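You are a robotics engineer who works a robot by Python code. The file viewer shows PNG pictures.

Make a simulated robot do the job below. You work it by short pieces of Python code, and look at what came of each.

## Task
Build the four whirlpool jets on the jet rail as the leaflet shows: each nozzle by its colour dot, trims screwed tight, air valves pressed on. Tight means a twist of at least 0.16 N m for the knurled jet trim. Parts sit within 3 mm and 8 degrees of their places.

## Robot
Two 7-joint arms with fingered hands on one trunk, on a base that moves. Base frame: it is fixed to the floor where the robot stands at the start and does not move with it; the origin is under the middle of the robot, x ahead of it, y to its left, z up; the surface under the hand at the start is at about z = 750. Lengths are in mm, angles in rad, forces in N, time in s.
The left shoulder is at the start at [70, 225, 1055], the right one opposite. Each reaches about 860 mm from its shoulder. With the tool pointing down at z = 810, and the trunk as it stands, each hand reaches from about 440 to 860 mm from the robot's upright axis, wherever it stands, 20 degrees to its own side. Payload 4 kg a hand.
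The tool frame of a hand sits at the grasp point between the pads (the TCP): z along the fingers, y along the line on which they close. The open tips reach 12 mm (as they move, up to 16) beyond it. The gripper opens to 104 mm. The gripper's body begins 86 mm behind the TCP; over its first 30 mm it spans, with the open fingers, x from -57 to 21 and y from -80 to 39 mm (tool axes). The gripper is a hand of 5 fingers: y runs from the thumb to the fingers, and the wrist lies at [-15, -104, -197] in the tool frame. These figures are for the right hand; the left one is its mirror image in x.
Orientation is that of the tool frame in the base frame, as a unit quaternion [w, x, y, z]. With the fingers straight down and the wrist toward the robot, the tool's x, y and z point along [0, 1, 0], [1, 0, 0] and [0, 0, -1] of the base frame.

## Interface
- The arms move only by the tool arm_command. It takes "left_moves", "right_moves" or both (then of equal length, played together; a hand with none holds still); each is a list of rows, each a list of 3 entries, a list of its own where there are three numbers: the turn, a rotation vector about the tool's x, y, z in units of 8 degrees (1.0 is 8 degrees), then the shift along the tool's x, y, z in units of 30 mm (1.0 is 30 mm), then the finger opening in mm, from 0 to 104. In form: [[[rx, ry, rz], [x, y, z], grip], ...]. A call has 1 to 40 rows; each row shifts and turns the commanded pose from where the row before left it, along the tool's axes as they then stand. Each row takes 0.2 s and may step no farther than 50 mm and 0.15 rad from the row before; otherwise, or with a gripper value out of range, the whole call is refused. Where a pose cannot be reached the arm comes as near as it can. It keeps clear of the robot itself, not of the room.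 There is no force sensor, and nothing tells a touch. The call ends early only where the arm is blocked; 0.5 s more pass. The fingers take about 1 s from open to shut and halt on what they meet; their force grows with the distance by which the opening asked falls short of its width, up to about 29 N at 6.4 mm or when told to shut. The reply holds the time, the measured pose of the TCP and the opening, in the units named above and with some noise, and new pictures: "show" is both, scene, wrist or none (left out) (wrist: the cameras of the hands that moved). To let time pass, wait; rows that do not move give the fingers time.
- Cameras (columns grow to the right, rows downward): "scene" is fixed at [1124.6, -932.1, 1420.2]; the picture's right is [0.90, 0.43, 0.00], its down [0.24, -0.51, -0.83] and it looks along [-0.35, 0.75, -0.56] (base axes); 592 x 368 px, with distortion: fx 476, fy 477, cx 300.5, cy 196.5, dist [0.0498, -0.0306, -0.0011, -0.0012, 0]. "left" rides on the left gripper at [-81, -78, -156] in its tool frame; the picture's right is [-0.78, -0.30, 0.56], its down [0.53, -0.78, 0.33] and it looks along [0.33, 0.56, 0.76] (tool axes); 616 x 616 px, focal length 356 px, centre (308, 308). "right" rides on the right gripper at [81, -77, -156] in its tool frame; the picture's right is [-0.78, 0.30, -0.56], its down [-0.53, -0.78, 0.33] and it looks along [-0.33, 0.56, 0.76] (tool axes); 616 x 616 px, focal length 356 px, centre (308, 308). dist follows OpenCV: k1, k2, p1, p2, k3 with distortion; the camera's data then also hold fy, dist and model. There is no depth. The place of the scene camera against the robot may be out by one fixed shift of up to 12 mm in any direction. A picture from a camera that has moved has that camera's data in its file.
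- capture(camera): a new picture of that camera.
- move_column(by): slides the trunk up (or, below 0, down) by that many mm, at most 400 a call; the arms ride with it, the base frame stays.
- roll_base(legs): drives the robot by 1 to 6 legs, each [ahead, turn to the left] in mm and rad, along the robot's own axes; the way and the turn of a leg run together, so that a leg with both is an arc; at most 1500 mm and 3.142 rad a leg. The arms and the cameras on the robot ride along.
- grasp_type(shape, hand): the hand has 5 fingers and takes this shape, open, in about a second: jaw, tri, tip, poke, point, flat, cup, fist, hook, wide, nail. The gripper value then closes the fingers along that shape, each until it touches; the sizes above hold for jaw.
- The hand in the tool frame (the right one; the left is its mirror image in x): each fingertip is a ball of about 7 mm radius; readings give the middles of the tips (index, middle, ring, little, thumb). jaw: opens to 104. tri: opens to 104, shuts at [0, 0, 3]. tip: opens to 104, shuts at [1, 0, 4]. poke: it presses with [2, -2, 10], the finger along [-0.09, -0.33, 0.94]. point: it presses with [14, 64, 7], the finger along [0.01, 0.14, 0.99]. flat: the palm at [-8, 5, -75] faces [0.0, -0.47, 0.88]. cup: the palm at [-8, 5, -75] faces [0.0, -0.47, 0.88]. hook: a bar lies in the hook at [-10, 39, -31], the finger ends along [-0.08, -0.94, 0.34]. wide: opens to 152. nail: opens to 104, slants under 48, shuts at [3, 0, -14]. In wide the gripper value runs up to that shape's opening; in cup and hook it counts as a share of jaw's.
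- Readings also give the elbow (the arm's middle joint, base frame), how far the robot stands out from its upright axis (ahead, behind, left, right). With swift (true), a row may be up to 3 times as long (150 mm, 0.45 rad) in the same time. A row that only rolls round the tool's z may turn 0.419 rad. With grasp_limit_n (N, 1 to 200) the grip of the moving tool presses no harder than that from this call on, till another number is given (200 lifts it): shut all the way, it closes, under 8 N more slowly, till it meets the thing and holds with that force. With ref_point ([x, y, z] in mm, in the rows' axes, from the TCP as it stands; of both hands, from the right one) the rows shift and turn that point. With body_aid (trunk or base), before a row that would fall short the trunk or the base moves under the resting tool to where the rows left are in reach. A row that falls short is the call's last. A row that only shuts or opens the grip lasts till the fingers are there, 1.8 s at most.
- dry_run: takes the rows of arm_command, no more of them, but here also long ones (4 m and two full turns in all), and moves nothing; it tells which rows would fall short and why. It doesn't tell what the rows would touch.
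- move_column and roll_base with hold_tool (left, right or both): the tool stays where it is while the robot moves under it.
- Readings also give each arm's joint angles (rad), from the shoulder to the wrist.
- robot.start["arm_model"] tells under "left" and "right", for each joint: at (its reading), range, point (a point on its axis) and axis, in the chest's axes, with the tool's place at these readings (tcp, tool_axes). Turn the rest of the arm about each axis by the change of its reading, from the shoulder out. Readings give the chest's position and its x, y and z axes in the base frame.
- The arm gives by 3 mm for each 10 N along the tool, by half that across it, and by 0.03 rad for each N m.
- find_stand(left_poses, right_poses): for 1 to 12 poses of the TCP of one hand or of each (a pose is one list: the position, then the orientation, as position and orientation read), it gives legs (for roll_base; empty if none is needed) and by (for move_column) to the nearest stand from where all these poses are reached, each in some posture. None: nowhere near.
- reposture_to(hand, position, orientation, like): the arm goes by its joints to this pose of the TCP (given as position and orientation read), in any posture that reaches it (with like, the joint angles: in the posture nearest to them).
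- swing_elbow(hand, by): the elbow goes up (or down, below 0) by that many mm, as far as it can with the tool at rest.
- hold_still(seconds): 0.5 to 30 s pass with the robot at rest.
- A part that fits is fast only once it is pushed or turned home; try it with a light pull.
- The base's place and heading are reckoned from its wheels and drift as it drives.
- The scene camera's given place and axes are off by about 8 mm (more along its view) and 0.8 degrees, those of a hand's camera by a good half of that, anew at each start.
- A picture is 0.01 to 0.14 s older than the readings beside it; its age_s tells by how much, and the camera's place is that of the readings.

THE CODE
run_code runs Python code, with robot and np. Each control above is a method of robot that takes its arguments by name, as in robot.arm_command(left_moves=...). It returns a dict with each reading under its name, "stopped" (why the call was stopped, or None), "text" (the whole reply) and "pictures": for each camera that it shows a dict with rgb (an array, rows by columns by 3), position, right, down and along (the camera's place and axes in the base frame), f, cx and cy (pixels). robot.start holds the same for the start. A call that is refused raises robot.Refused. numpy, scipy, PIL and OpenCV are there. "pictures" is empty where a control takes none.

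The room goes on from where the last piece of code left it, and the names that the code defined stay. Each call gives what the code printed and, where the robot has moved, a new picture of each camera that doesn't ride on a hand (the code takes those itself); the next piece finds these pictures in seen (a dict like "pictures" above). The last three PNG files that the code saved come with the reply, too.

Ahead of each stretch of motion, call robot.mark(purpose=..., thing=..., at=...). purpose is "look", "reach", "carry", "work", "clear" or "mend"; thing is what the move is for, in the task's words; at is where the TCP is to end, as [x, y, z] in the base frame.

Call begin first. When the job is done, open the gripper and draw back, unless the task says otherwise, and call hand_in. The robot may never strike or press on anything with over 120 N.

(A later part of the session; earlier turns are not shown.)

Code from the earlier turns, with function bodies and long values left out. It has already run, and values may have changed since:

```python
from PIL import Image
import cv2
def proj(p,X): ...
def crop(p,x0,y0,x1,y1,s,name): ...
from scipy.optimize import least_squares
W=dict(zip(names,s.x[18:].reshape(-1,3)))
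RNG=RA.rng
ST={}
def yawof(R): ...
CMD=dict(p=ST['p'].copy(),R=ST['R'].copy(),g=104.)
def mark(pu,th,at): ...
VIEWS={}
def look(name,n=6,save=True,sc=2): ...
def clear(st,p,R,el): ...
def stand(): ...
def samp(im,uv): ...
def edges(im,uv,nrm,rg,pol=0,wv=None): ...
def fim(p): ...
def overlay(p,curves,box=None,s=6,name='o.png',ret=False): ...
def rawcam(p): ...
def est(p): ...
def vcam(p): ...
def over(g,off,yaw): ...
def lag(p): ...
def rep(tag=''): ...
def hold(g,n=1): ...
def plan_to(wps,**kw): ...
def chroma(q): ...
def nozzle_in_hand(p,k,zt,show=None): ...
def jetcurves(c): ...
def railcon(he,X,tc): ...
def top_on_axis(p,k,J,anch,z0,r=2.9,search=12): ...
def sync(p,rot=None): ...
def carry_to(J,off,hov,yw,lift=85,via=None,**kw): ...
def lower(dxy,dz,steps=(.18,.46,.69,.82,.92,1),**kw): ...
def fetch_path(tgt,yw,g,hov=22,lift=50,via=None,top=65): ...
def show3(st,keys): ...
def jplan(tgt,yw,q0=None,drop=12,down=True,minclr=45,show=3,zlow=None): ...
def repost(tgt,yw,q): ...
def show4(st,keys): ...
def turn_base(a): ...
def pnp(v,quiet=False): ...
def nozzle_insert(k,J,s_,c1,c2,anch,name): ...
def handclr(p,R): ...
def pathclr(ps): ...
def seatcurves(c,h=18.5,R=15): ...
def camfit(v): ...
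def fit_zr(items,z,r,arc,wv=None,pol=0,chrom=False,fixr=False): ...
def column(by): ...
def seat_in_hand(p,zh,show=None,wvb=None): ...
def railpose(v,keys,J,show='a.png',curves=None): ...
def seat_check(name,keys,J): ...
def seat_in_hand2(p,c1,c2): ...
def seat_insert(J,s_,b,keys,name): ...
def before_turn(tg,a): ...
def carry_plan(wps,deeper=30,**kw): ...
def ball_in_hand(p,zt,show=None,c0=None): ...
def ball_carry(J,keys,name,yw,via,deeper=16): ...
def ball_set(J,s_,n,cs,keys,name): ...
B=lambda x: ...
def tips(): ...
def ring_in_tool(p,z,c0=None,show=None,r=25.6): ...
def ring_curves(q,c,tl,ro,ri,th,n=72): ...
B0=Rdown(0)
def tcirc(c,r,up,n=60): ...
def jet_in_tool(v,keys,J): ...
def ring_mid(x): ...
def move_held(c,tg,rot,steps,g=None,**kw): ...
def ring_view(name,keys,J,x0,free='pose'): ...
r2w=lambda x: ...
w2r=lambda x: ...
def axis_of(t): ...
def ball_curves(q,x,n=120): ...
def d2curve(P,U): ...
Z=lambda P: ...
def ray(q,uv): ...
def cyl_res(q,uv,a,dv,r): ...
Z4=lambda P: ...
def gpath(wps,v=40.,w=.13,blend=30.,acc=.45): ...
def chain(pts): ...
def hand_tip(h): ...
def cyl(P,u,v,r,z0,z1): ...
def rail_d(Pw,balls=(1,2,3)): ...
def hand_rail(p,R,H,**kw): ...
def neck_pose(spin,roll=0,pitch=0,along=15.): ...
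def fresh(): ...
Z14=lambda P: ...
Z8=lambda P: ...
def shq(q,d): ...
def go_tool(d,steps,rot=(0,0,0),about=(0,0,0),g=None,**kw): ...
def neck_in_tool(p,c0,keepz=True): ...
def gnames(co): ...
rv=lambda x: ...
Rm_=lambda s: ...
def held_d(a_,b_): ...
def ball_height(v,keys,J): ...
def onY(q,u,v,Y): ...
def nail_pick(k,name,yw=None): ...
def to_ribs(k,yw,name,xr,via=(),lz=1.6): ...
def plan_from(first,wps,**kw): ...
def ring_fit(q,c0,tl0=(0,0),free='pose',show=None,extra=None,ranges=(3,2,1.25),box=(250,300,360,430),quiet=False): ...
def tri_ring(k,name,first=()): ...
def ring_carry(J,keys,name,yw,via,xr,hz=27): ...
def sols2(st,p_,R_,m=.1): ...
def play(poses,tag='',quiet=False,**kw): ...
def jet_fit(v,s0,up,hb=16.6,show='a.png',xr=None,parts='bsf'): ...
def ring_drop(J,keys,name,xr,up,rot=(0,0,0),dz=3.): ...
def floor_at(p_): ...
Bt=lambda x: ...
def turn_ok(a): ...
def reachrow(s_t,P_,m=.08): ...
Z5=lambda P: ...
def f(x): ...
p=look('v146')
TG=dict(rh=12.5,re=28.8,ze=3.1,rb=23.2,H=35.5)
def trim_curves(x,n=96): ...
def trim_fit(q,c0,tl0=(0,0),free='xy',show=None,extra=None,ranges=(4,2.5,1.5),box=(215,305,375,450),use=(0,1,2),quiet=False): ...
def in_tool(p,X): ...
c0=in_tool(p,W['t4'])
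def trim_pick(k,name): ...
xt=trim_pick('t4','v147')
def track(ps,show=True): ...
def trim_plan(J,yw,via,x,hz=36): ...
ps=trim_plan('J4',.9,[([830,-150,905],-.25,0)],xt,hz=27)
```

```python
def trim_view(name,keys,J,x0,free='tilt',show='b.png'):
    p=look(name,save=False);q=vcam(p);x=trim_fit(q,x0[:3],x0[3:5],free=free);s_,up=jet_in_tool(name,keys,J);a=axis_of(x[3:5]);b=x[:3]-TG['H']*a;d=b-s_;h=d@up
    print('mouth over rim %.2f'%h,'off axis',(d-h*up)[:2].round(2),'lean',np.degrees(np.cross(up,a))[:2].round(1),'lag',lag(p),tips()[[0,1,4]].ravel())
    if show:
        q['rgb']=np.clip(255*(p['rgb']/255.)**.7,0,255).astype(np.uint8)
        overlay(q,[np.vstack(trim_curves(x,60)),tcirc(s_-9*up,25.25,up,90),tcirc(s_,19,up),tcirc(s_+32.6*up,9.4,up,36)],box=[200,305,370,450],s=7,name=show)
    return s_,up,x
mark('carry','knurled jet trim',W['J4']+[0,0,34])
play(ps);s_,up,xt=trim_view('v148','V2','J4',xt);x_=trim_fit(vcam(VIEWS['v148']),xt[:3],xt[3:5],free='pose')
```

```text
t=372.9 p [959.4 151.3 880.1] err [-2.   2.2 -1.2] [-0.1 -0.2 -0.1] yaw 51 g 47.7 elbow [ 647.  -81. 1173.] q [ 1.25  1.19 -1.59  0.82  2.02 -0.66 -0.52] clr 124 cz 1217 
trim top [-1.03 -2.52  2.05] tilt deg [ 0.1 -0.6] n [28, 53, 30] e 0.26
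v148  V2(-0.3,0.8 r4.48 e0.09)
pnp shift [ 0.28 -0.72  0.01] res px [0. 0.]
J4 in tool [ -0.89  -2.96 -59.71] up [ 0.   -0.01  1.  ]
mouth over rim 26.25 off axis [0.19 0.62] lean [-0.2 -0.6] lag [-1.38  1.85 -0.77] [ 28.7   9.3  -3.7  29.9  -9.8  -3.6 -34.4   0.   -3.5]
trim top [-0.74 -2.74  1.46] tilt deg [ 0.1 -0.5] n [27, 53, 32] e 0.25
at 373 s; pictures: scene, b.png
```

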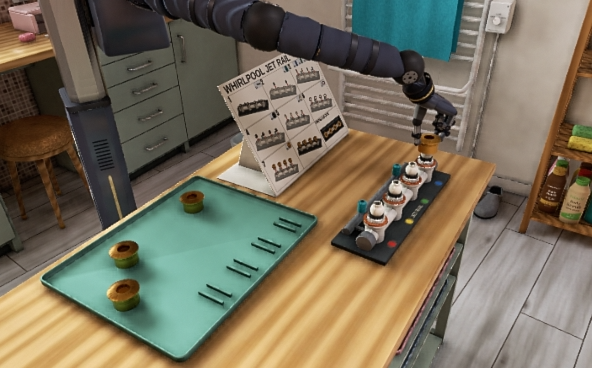

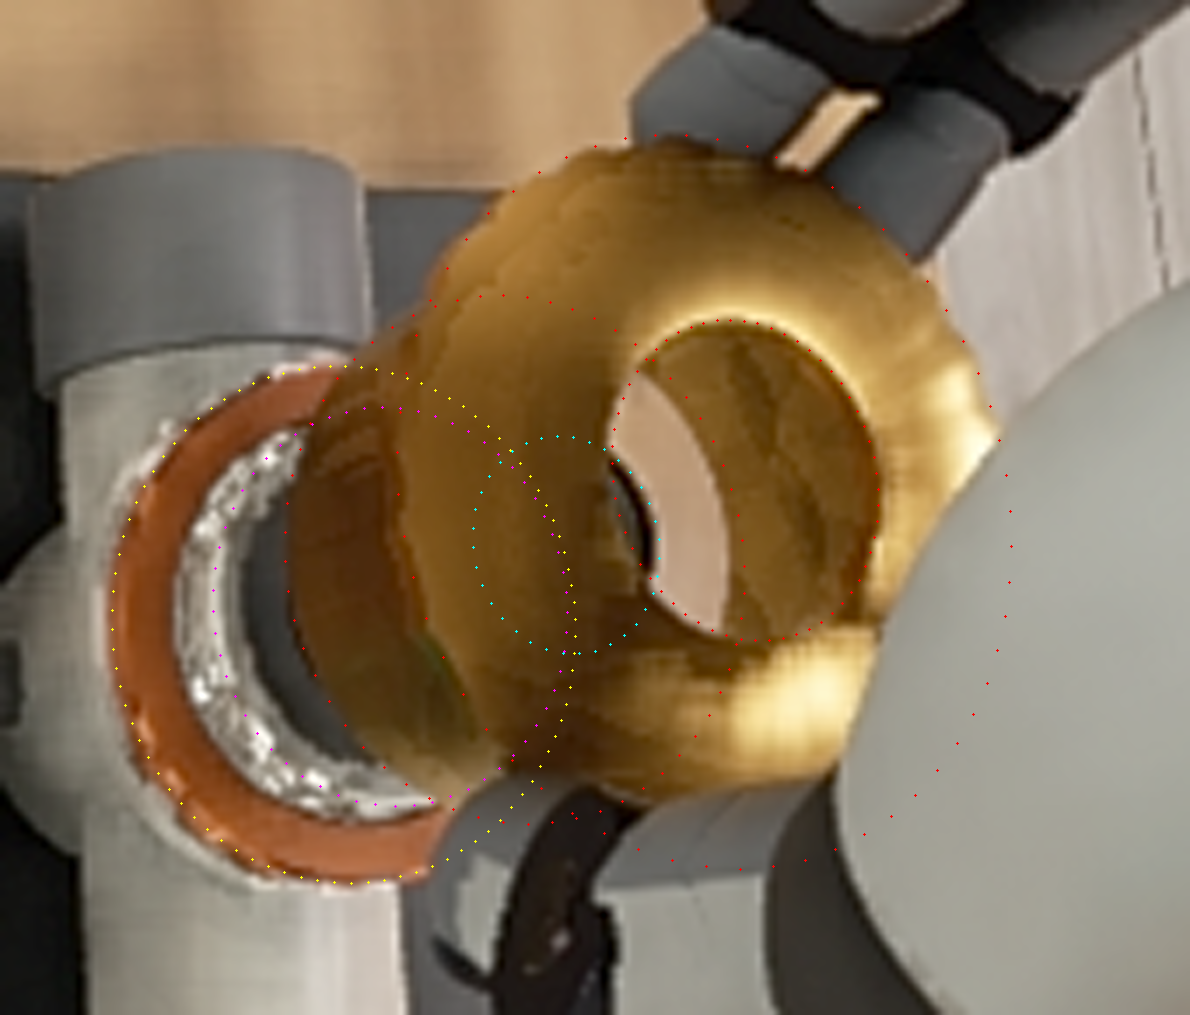

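```python
import inspect
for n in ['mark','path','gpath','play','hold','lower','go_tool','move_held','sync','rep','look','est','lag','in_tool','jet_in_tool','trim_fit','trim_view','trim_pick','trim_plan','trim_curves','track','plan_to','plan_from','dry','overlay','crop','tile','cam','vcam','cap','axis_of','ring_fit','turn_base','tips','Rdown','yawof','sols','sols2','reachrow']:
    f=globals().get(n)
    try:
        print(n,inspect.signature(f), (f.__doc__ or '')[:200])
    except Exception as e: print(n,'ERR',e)
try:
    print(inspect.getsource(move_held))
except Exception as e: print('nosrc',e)
print(CMD); print({k:v for k,v in ST.items() if k not in('text','pictures')})
print(TG); print(W)
print(s_,up,xt)
```

```text
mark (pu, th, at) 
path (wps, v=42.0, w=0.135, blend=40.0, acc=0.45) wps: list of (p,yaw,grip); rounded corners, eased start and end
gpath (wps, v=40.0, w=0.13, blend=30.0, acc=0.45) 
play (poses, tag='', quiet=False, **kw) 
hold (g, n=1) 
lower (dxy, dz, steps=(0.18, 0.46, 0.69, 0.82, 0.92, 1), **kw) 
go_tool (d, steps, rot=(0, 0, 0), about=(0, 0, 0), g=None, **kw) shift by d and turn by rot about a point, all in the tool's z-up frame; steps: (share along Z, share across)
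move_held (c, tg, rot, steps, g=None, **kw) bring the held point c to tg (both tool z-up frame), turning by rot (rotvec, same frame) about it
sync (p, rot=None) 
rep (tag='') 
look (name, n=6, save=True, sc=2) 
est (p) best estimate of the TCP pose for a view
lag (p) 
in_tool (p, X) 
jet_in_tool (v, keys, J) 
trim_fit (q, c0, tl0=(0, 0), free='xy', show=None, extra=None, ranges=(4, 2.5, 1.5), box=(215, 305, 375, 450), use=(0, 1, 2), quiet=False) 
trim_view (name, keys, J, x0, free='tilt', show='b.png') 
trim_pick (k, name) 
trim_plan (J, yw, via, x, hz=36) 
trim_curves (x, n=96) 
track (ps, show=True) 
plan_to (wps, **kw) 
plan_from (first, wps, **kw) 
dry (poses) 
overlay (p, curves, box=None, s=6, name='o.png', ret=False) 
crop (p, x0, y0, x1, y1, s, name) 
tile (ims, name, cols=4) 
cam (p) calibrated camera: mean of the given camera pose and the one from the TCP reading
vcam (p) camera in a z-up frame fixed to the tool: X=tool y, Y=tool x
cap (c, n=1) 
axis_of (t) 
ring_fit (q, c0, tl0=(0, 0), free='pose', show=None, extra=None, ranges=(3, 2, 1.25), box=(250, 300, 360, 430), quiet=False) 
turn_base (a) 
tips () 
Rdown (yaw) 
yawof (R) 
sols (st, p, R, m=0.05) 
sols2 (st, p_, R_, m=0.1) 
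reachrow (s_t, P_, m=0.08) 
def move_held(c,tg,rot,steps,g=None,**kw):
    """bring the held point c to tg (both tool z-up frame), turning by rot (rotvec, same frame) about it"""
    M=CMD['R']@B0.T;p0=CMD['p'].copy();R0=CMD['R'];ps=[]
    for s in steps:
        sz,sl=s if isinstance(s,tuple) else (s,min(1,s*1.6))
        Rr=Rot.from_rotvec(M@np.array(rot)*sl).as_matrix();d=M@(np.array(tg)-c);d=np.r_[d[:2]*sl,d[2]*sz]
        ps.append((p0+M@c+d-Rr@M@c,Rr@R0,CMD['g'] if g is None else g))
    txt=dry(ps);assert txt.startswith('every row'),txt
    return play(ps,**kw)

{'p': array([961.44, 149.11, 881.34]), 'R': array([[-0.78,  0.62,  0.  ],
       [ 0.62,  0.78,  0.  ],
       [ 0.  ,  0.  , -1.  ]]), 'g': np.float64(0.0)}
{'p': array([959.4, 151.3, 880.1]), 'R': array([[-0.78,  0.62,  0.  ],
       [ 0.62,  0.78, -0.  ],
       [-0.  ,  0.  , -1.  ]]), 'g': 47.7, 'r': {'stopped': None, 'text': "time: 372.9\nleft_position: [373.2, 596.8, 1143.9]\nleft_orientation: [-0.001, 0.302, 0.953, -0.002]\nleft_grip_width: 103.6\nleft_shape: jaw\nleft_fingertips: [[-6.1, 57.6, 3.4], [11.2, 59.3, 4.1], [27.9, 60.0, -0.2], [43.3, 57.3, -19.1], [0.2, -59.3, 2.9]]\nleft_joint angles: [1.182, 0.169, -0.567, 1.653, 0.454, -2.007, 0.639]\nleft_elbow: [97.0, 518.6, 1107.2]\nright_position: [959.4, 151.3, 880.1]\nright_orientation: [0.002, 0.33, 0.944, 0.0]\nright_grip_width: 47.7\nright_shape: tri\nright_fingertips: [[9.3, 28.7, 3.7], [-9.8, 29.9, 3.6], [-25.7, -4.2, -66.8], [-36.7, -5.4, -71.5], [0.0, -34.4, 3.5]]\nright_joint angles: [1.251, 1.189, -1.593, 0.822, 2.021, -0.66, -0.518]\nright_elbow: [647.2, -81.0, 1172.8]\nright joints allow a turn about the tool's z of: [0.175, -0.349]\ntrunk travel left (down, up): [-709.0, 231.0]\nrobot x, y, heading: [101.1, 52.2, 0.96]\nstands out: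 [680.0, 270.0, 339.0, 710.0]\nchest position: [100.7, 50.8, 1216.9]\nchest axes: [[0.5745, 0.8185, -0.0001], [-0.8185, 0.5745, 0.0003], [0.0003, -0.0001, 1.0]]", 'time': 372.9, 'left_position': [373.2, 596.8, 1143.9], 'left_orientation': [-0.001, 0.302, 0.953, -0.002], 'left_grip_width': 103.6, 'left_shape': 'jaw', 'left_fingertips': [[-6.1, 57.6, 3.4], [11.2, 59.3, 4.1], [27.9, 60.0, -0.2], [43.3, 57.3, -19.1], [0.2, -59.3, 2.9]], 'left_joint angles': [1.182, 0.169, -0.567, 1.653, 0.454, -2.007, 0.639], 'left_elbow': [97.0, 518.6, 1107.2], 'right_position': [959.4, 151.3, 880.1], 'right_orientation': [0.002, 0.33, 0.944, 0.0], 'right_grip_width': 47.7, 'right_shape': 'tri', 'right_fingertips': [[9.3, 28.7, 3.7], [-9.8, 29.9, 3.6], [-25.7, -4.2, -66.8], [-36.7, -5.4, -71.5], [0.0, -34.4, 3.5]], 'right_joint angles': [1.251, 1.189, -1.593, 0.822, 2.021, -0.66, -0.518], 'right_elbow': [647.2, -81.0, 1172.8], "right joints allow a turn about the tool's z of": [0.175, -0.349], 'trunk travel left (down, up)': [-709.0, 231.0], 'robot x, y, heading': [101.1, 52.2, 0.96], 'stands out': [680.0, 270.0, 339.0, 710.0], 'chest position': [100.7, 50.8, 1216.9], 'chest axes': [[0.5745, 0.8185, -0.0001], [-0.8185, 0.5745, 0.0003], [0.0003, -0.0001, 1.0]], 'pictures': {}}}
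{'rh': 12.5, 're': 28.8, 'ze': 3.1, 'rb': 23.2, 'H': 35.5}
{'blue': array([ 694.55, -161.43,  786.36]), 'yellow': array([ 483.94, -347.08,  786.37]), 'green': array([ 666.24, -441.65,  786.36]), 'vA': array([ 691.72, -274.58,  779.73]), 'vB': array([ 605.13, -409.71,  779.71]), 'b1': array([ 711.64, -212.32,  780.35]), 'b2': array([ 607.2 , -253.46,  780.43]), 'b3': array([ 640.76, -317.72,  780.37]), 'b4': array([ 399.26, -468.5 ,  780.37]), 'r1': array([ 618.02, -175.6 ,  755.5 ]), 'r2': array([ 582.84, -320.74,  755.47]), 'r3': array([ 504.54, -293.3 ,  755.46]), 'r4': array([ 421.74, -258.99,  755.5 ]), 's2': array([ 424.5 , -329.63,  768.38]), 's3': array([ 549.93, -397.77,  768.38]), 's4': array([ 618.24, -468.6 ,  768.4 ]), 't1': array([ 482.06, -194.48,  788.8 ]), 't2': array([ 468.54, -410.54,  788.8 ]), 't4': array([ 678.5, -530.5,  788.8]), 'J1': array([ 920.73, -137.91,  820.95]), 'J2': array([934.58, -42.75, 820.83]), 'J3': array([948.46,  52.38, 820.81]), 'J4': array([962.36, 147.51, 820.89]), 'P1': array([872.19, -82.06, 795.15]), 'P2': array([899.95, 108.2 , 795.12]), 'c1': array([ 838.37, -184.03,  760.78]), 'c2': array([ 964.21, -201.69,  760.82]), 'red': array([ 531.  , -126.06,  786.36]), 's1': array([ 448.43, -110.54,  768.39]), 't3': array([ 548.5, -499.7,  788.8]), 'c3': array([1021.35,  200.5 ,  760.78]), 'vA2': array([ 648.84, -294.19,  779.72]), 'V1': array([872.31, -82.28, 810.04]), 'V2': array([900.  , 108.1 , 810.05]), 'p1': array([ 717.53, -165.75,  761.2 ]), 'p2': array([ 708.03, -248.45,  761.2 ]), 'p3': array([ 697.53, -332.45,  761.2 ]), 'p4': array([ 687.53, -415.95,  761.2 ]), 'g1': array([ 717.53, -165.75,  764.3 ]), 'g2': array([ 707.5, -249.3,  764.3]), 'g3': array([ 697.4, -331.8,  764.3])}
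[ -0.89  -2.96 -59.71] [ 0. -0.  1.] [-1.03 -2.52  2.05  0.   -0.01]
at 373 s; pictures: none, as the robot has not moved
```

```python
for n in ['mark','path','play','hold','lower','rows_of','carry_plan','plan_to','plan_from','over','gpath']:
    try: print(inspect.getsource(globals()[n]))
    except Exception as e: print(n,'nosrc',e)
s_,up,xt=trim_view('v149',['V2'],'J4',xt)
p=VIEWS['v149'];Image.fromarray(p['rgb']).resize((1232,1232),Image.BICUBIC).save('w.png')
```

```text
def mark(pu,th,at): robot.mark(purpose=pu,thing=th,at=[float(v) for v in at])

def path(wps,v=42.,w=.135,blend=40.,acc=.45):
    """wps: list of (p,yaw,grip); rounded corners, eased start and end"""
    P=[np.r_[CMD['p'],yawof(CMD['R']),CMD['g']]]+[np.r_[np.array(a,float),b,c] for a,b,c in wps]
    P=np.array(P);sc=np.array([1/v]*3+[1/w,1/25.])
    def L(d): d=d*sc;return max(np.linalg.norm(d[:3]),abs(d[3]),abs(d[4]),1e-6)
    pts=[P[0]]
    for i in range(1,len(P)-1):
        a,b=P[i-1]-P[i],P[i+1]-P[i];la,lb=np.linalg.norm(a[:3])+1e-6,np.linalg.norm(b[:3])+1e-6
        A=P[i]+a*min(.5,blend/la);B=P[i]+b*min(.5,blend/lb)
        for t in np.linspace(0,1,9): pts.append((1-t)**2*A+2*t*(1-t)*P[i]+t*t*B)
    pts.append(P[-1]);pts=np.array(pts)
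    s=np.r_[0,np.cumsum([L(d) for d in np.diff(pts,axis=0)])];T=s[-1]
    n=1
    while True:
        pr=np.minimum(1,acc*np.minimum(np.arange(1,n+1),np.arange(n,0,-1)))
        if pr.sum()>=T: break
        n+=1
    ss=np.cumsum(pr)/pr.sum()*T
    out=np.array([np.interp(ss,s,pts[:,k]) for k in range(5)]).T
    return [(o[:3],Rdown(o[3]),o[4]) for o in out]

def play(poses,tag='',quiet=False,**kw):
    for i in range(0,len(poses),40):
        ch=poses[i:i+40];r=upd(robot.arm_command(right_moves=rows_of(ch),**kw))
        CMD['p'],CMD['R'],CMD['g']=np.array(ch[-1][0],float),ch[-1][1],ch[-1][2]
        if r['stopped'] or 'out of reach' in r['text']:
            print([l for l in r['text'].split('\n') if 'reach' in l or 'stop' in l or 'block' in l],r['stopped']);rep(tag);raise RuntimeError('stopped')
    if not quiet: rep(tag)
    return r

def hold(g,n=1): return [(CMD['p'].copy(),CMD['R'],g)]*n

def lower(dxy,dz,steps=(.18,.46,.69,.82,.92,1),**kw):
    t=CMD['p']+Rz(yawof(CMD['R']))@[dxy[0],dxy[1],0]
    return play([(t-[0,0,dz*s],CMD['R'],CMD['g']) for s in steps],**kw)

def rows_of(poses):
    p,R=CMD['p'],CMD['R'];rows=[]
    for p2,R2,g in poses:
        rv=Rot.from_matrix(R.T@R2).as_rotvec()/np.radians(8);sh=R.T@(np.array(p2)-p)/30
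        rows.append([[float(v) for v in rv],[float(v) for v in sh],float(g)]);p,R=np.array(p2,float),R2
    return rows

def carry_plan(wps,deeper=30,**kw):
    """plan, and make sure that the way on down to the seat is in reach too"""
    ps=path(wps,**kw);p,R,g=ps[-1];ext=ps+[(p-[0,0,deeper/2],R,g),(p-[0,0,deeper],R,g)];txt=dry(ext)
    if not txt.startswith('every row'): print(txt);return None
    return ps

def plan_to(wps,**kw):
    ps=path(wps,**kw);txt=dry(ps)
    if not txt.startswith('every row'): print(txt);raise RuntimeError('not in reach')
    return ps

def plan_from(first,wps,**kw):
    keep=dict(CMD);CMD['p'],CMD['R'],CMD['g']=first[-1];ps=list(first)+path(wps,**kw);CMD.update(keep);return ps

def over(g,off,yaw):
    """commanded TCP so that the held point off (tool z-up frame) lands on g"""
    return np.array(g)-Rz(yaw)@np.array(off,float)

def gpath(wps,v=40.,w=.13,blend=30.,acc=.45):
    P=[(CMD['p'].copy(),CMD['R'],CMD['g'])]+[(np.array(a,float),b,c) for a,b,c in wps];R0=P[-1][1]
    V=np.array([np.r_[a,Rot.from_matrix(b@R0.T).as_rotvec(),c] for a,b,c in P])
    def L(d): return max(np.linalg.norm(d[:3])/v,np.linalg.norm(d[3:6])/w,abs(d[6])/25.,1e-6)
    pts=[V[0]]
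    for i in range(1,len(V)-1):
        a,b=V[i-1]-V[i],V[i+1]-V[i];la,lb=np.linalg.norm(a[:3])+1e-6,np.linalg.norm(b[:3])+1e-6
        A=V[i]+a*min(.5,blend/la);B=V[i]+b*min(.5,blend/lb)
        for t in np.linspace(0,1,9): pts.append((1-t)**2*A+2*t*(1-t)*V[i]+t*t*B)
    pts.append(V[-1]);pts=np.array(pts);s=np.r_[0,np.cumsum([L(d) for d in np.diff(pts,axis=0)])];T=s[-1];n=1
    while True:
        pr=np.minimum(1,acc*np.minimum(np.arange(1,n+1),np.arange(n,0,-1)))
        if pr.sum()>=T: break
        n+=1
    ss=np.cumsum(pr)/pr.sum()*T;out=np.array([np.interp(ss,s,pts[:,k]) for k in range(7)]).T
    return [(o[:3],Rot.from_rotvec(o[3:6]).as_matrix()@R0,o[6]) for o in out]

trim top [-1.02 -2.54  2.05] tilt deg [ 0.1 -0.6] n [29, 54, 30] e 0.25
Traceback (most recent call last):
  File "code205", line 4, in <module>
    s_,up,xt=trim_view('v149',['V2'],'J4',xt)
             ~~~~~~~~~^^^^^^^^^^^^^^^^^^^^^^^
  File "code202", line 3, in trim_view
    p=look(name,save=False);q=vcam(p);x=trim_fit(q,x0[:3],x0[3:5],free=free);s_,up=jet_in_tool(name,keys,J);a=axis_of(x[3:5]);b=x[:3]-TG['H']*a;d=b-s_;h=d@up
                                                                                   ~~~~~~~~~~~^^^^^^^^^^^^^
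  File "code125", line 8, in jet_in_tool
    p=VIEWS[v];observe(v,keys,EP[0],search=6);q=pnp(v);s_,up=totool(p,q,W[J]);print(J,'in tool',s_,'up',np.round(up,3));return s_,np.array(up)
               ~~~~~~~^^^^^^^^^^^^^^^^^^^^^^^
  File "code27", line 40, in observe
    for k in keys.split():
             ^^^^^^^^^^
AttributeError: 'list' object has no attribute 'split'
at 373 s; pictures: none, as the robot has not moved
```

```python
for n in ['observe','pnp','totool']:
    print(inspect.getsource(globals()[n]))
s_,up,xt=trim_view('v149','V2','J4',xt)
p=VIEWS['v149'];Image.fromarray(p['rgb']).resize((1232,1232),Image.BICUBIC).save('w.png')
```

```text
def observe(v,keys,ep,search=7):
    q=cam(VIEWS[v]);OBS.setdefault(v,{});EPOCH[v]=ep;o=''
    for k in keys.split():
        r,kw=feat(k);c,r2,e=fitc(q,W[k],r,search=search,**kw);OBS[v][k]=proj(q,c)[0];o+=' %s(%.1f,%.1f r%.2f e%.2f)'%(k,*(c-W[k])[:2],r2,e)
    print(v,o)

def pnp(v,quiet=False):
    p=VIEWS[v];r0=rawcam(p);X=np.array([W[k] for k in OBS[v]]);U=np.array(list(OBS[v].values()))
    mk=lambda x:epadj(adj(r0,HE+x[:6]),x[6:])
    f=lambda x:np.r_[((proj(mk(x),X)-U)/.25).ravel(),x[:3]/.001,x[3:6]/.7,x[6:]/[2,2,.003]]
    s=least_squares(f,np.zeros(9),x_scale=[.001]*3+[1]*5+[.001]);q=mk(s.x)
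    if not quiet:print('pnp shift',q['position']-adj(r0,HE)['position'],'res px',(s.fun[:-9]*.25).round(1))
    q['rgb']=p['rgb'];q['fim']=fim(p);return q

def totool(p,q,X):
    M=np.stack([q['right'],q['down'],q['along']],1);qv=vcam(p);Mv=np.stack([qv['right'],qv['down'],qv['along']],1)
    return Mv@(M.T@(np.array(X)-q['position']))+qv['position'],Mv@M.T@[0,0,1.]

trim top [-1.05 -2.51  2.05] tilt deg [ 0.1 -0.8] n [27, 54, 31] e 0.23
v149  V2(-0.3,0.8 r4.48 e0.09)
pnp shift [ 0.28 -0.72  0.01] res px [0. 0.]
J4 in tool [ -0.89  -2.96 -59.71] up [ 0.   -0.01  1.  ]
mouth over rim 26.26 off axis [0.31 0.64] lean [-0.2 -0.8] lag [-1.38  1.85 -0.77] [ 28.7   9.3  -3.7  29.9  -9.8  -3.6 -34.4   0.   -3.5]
at 373 s; pictures: b.png, w.png
```

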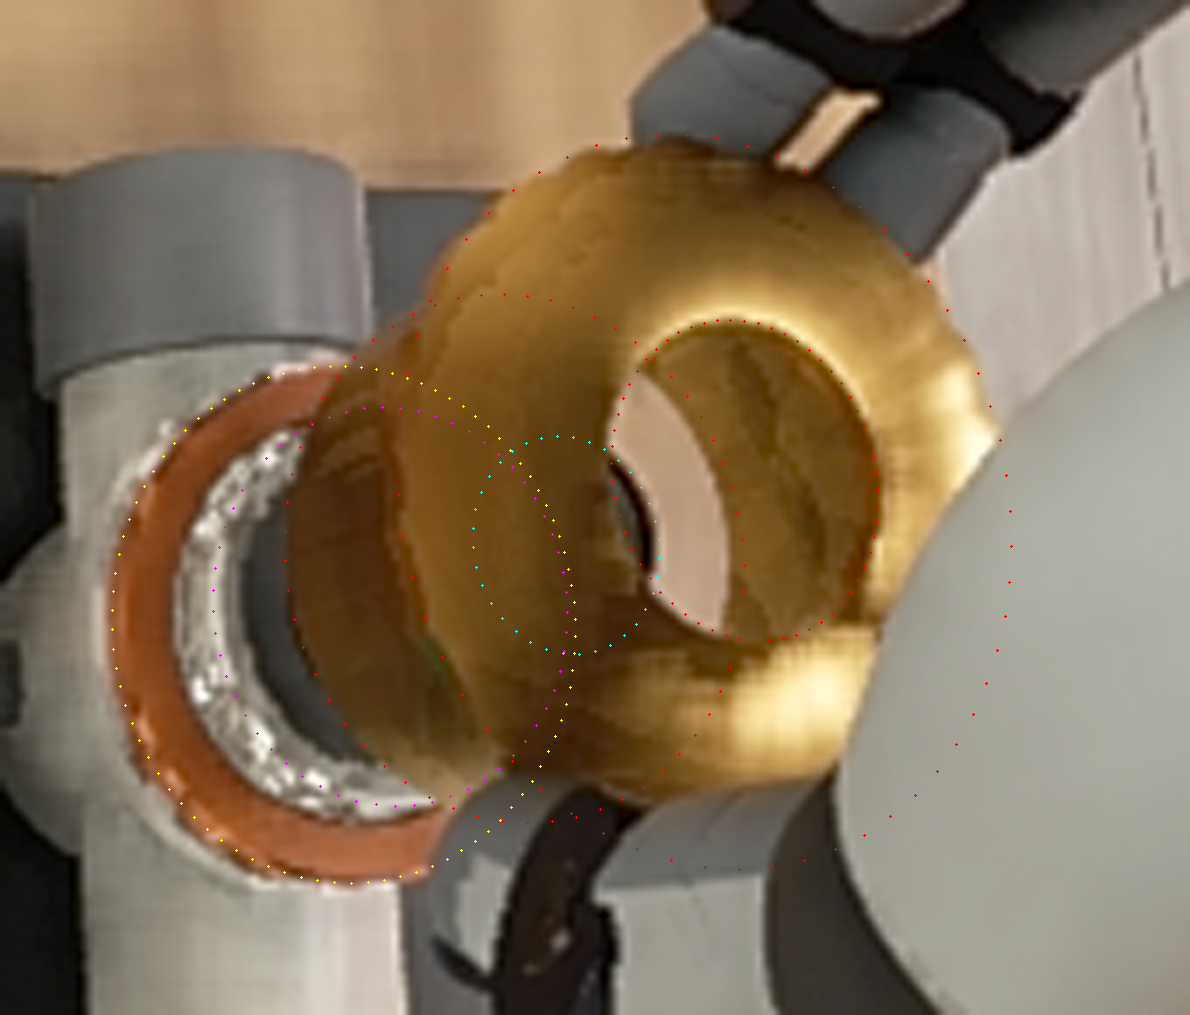

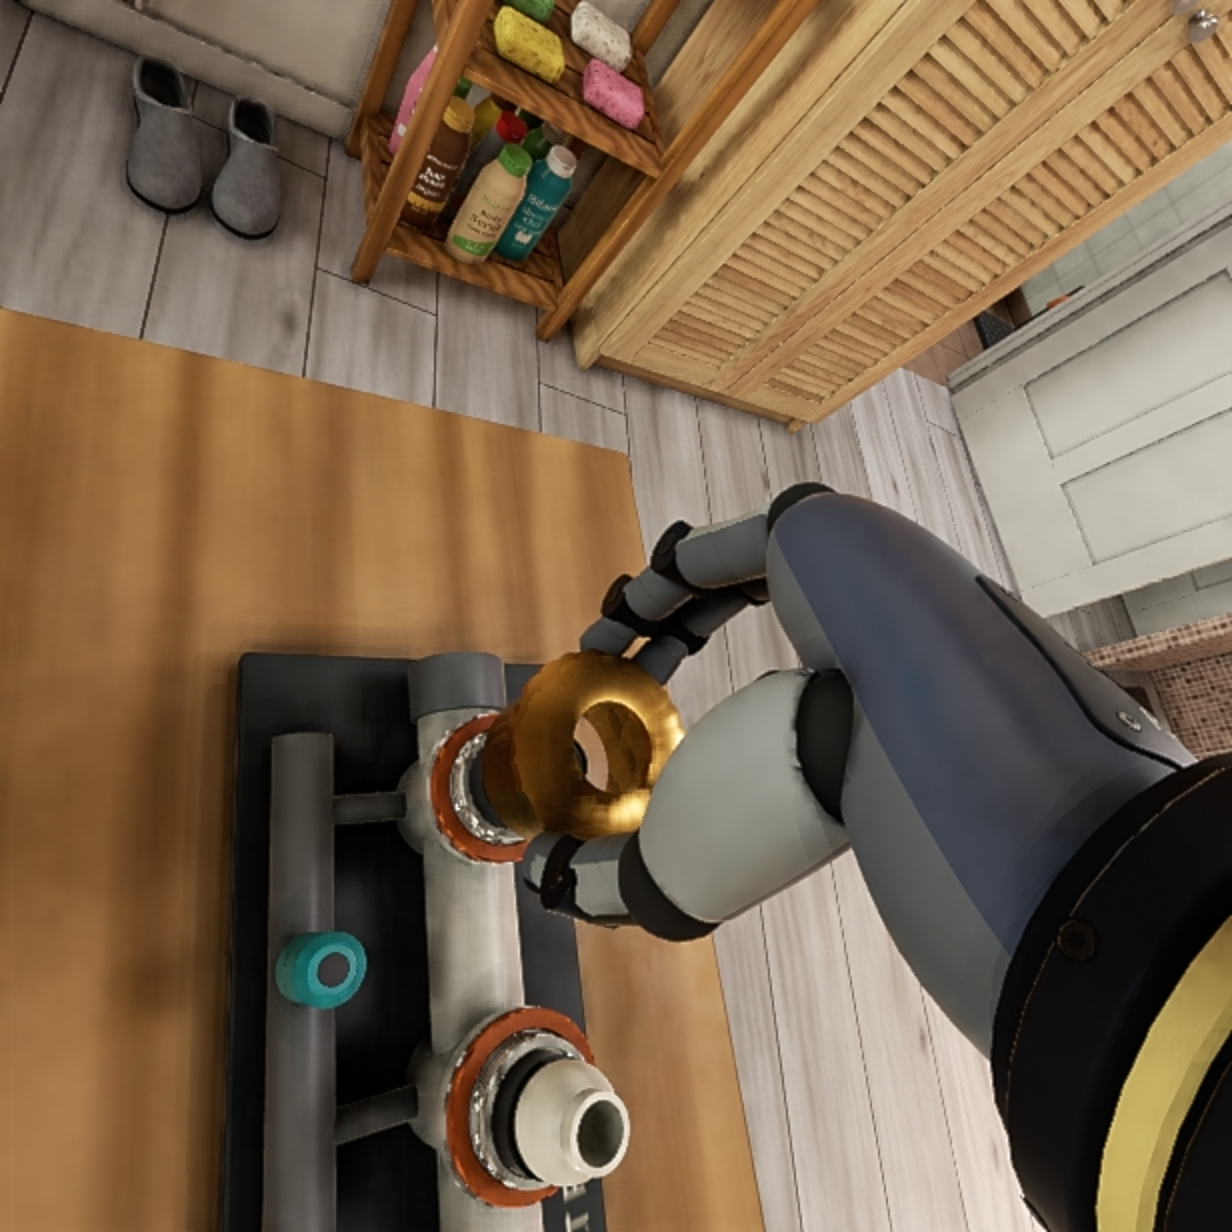

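```python
b=xt[:3]-TG['H']*axis_of(xt[3:5])
mark('carry','knurled jet trim',CMD['p']-[0,0,23])
move_held(b,s_+[0,.3,0]+3.5*up,np.radians([.1,.6,0]),((.15,.7),(.45,1),(.75,1),(.93,1),(1,1)))
s_,up,xt=trim_view('v150','V2','J4',xt)
```

```text
t=374.3 p [959.8 149.2 856.9] err [-1.9  0.2 -1.7] [ 0.  -0.2  0. ] yaw 52 g 47.3 elbow [ 645.  -73. 1161.] q [ 1.18  1.15 -1.56  0.75  2.08 -0.65 -0.59] clr 116 cz 1217 
trim top [-0.9  -2.78  2.05] tilt deg [ 0.5 -0.7] n [24, 56, 29] e 0.21
v150  V2(-0.7,0.4 r4.44 e0.08)
pnp shift [ 0.74 -0.42  0.02] res px [0. 0.]
J4 in tool [  0.01  -0.99 -35.84] up [-0.01 -0.    1.  ]
mouth over rim 2.40 off axis [-0.49 -1.5 ] lean [ 0.4 -0.2] lag [-0.68 -0.11 -1.88] [ 28.7   9.3  -3.7  29.9  -9.8  -3.6 -34.4   0.   -3.5]
at 374 s; pictures: scene, b.png
```

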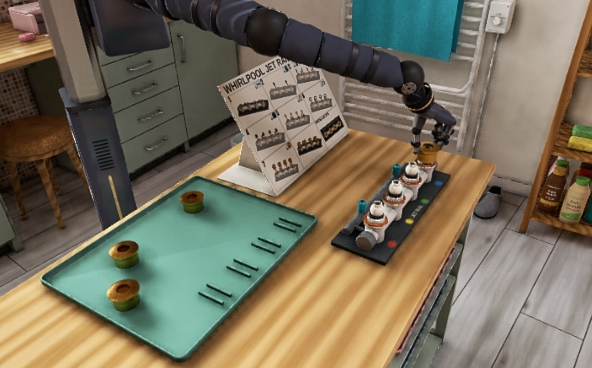

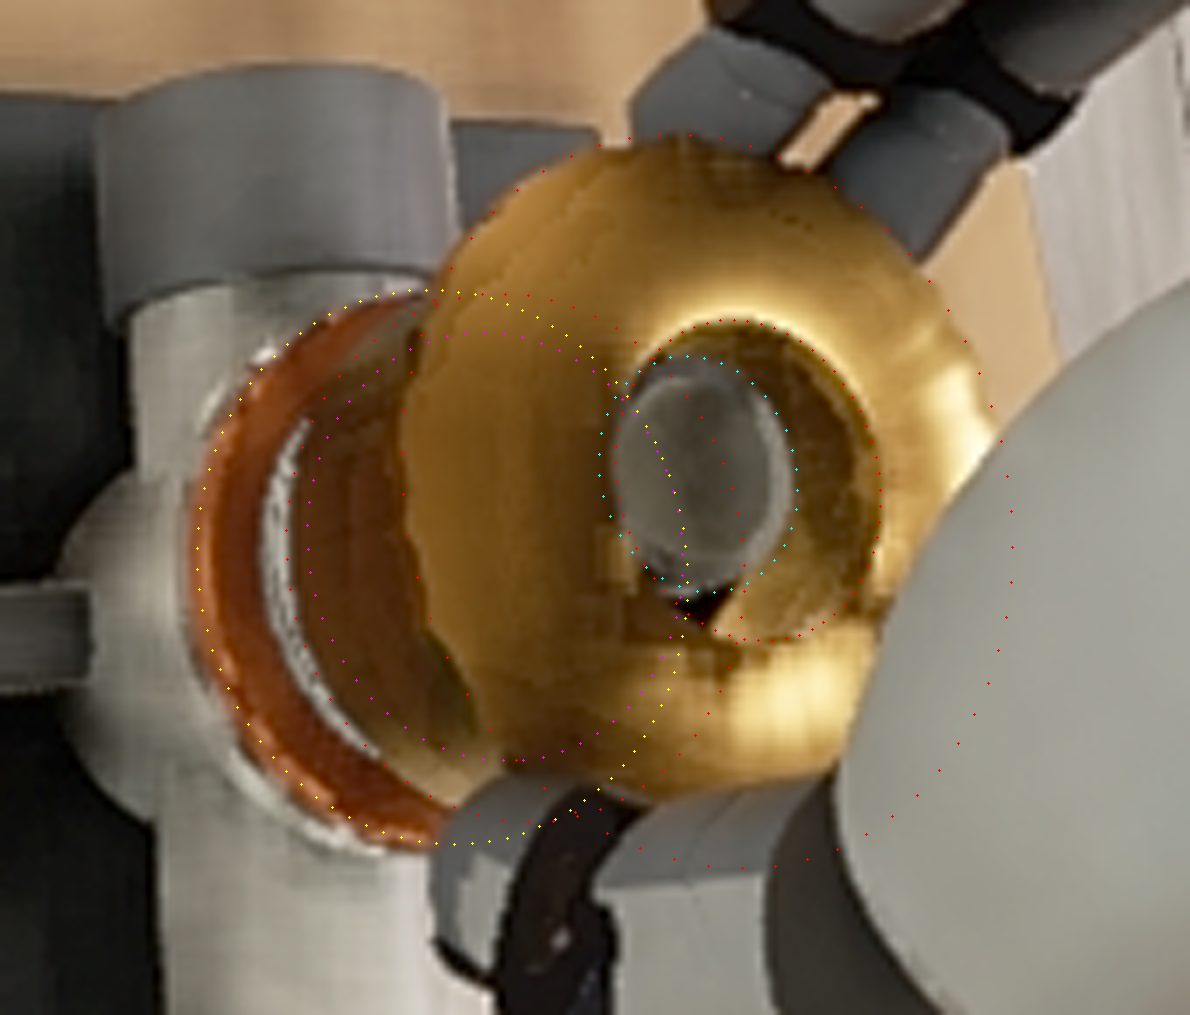

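```python
b=xt[:3]-TG['H']*axis_of(xt[3:5])
mark('carry','knurled jet trim',CMD['p']-[0,0,5])
move_held(b,s_+[-.1,.2,0]-2.3*up,np.radians([-.2,.1,0]),((.15,.8),(.45,1),(.8,1),(1,1)))
s_,up,xt=trim_view('v151','V2','J4',xt,free='pose')
```

```text
t=375.2 p [959.2 151.5 853.4] err [-1.3  1.1 -0.5] [ 0.3 -0.1 -0.2] yaw 51 g 44.4 elbow [ 648.  -71. 1155.] q [ 1.17  1.14 -1.56  0.75  2.08 -0.64 -0.59] clr 113 cz 1217 
trim top [ 2.24 -4.93 -1.33] tilt deg [-0.7  4. ] n [38, 46, 30] e 0.36
v151  V2(-0.9,0.8 r4.45 e0.08)
pnp shift [ 0.87 -0.78  0.03] res px [0. 0.]
J4 in tool [  0.01  -3.16 -32.98] up [-0.01  0.    1.  ]
mouth over rim -3.77 off axis [-0.27 -2.18] lean [-0.7  4.4] lag [-1.35  0.07 -0.05] [ 25.9   8.7  -3.1  28.9  -9.   -3.7 -31.4  -0.3  -2.8]
at 375 s; pictures: scene, b.png
```

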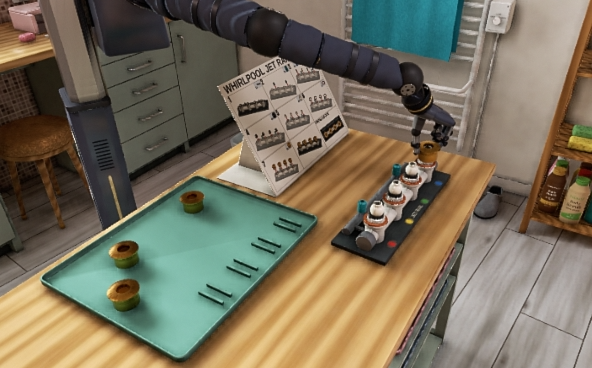

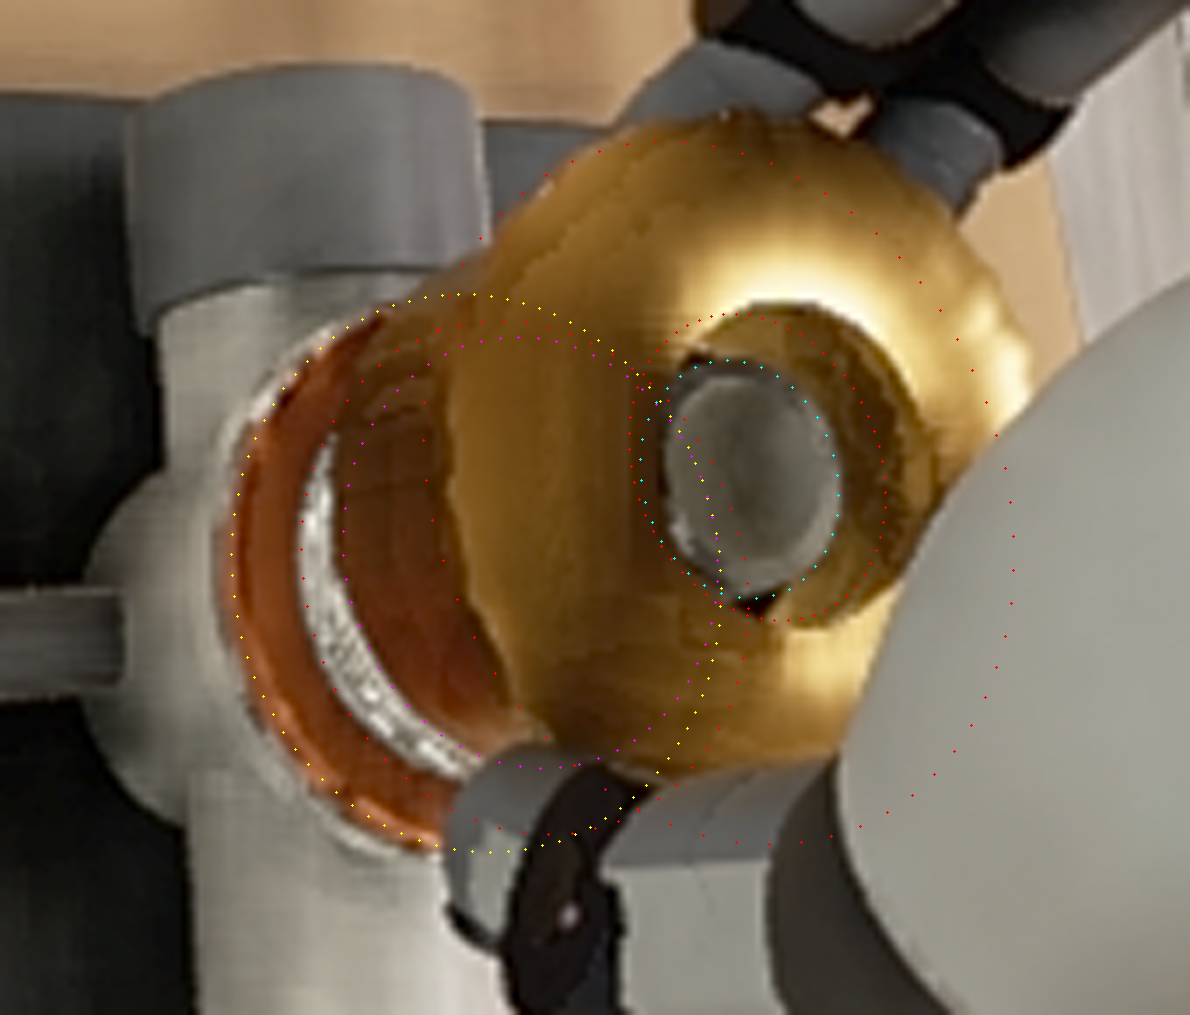

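```python
p=VIEWS['v151'];q=vcam(p)
for c0,tl in [([0,-3.5,5],(0,0)),([0,-5,5],(.05,0)),([1,-5,4],(0,.05))]:
    x=trim_fit(q,c0,tl,free='pose',ranges=(6,4,2.5,1.5))
x=trim_fit(q,x[:3],x[3:],free='pose',show='b.png',box=(215,300,375,450))
a=axis_of(x[3:5]);b=x[:3]-TG['H']*a;d=b-s_;h=d@up;print(h,d-h*up,np.degrees(np.cross(up,a)))
g=np.clip(255*(p['rgb']/255.)**.6,0,255).astype(np.uint8);Image.fromarray(g[290:460,200:380]).resize((1260,1190),Image.BICUBIC).save('a.png')
```

```text
trim top [-1.26 -2.41  9.06] tilt deg [ 4.7 -2. ] n [18, 44, 24] e 0.28
trim top [ 0.63 -4.33  5.28] tilt deg [ 2.7 -5.5] n [17, 51, 33] e 0.25
trim top [ 0.63 -4.34  5.27] tilt deg [ 2.8 -5.5] n [17, 50, 33] e 0.23
trim top [ 0.62 -4.34  5.27] tilt deg [ 2.8 -5.5] n [17, 50, 33] e 0.24
2.9277932122842514 [4.04 0.53 0.03] [ 2.78 -5.11  0.02]
at 375 s; pictures: b.png, a.png
```

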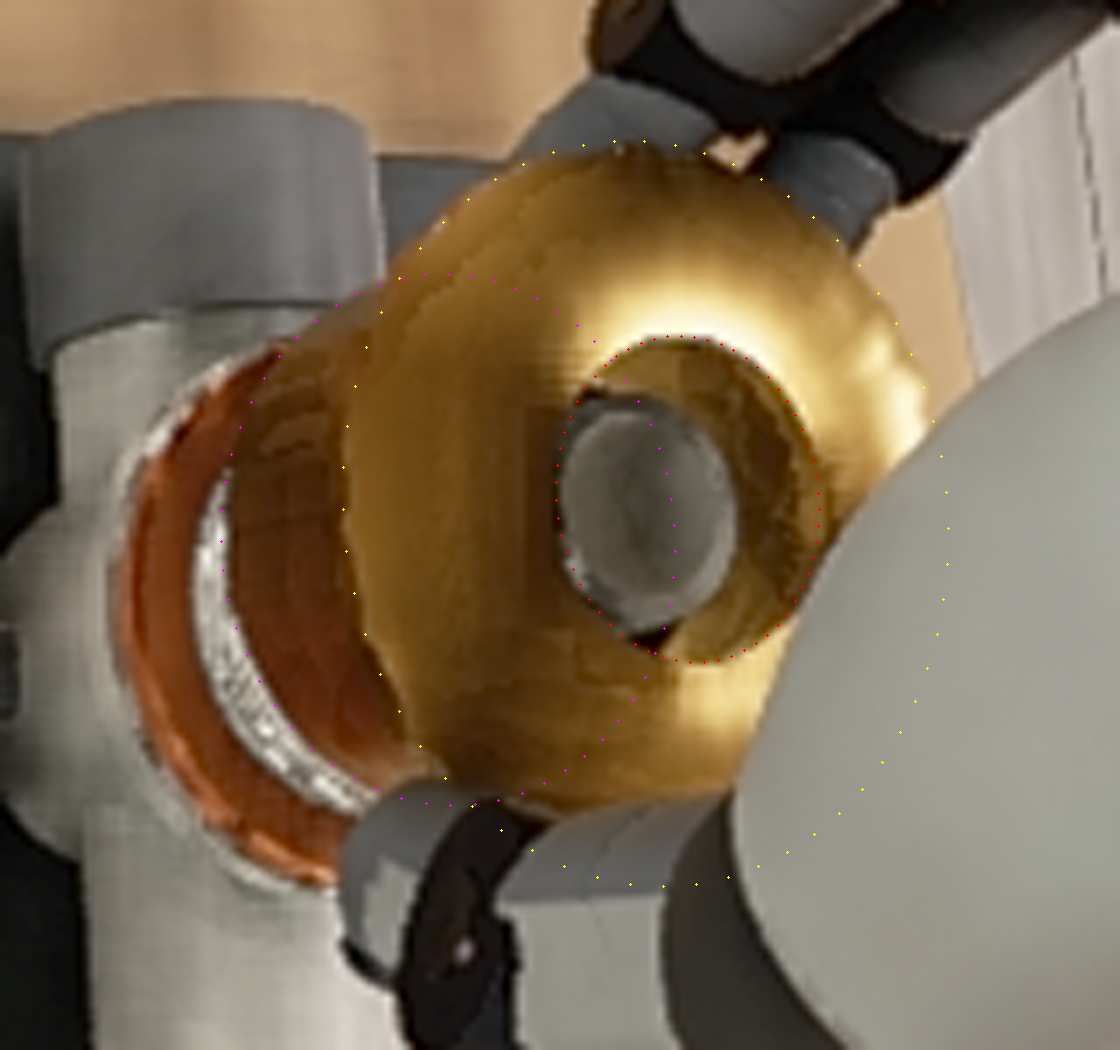

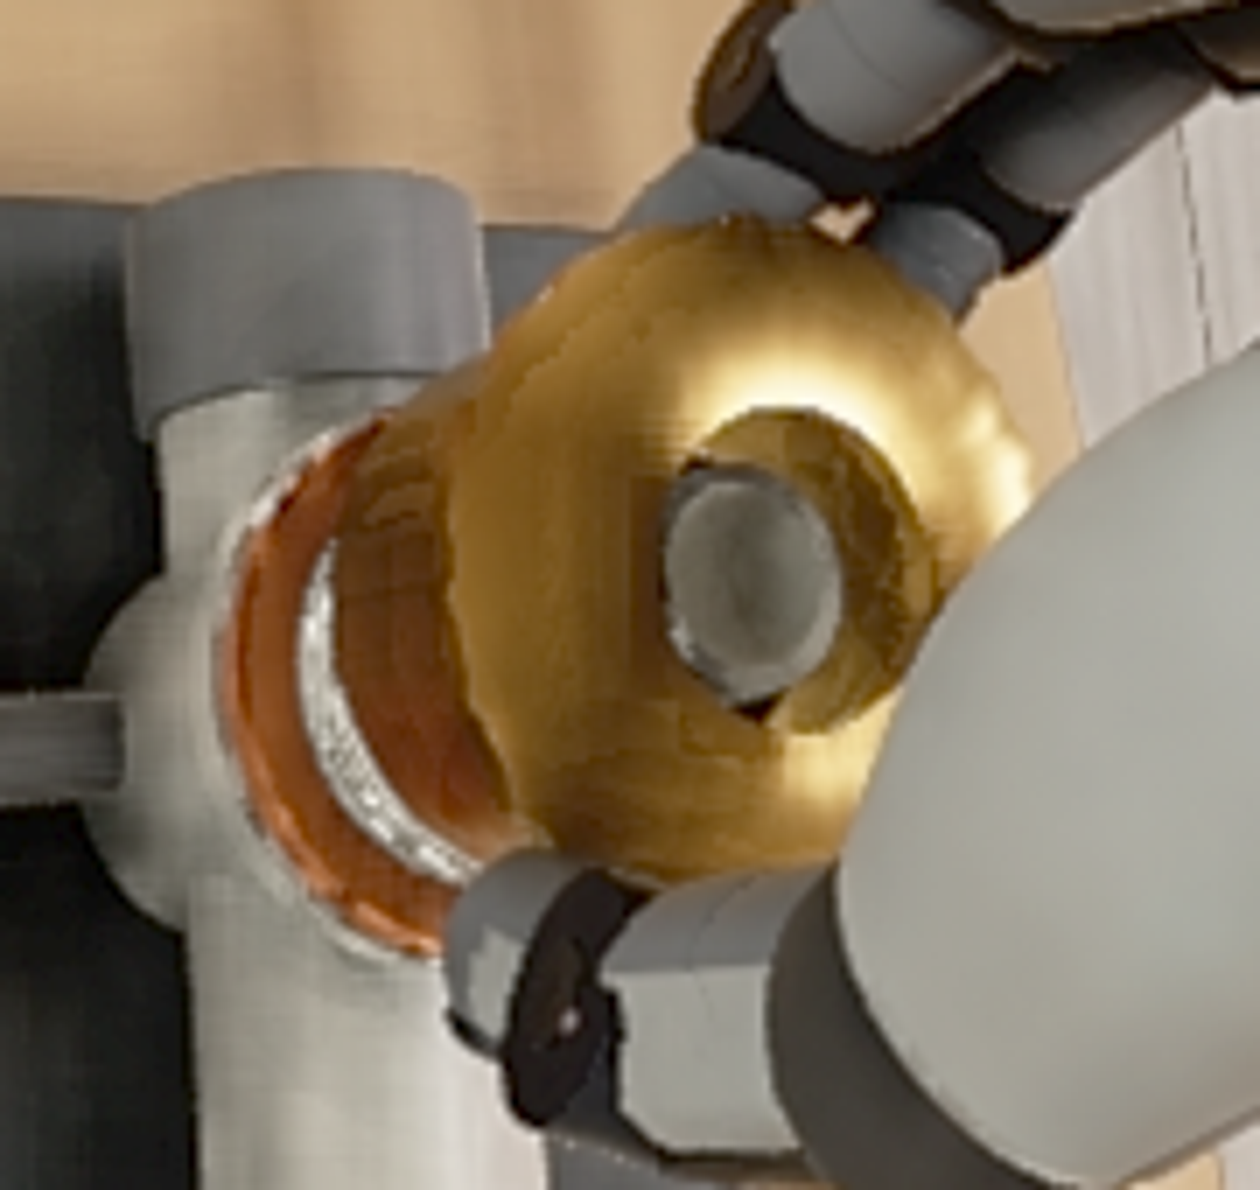

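```python
mark('mend','knurled jet trim',CMD['p'])
play(hold(50)+hold(58)+hold(68))
p=look('v152',save=False);q=vcam(p);s_,up=jet_in_tool('v152','V2','J4')
best=[]
for z in (-4,-2,0,2,4):
    x=trim_fit(q,[s_[0],s_[1],z],(0,0),free='pose',ranges=(6,4,2.5,1.5));a=axis_of(x[3:5]);d=x[:3]-TG['H']*a-s_;h=d@up;print('   mouth %.2f'%h,(d-h*up)[:2].round(2))
g=np.clip(255*(p['rgb']/255.)**.6,0,255).astype(np.uint8);Image.fromarray(g[290:460,200:380]).resize((1260,1190),Image.BICUBIC).save('a.png')
```

```text
t=377.1 p [958.  150.  852.4] err [-2.5 -0.4 -1.5] [ 0.2 -0.1  0. ] yaw 52 g 67.0 elbow [ 648.  -71. 1155.] q [ 1.17  1.14 -1.56  0.75  2.08 -0.64 -0.59] clr 113 cz 1217 
v152  V2(-1.3,0.2 r4.48 e0.08)
pnp shift [ 1.33 -0.19  0.04] res px [ 0. -0.]
J4 in tool [  0.22  -3.07 -32.03] up [-0.01 -0.    1.  ]
trim top [-4.15  0.23  0.14] tilt deg [ -9.6 -10. ] n [25, 32, 7] e 0.24
   mouth -2.32 [ 1.74 -2.58]
trim top [ 1.51 -1.74  5.79] tilt deg [ 9.9 -0.7] n [36, 52, 23] e 0.31
   mouth 2.82 [1.74 7.43]
trim top [ 2.67 -3.    4.72] tilt deg [3.9 3.6] n [34, 59, 35] e 0.29
   mouth 1.39 [0.27 2.49]
trim top [ 2.57 -2.88  5.04] tilt deg [3.9 3.5] n [33, 59, 36] e 0.30
   mouth 1.71 [0.18 2.62]
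trim top [ 2.53 -2.82  5.23] tilt deg [3.8 3.6] n [33, 58, 33] e 0.31
   mouth 1.90 [0.12 2.6 ]
at 377 s; pictures: scene, a.png
```

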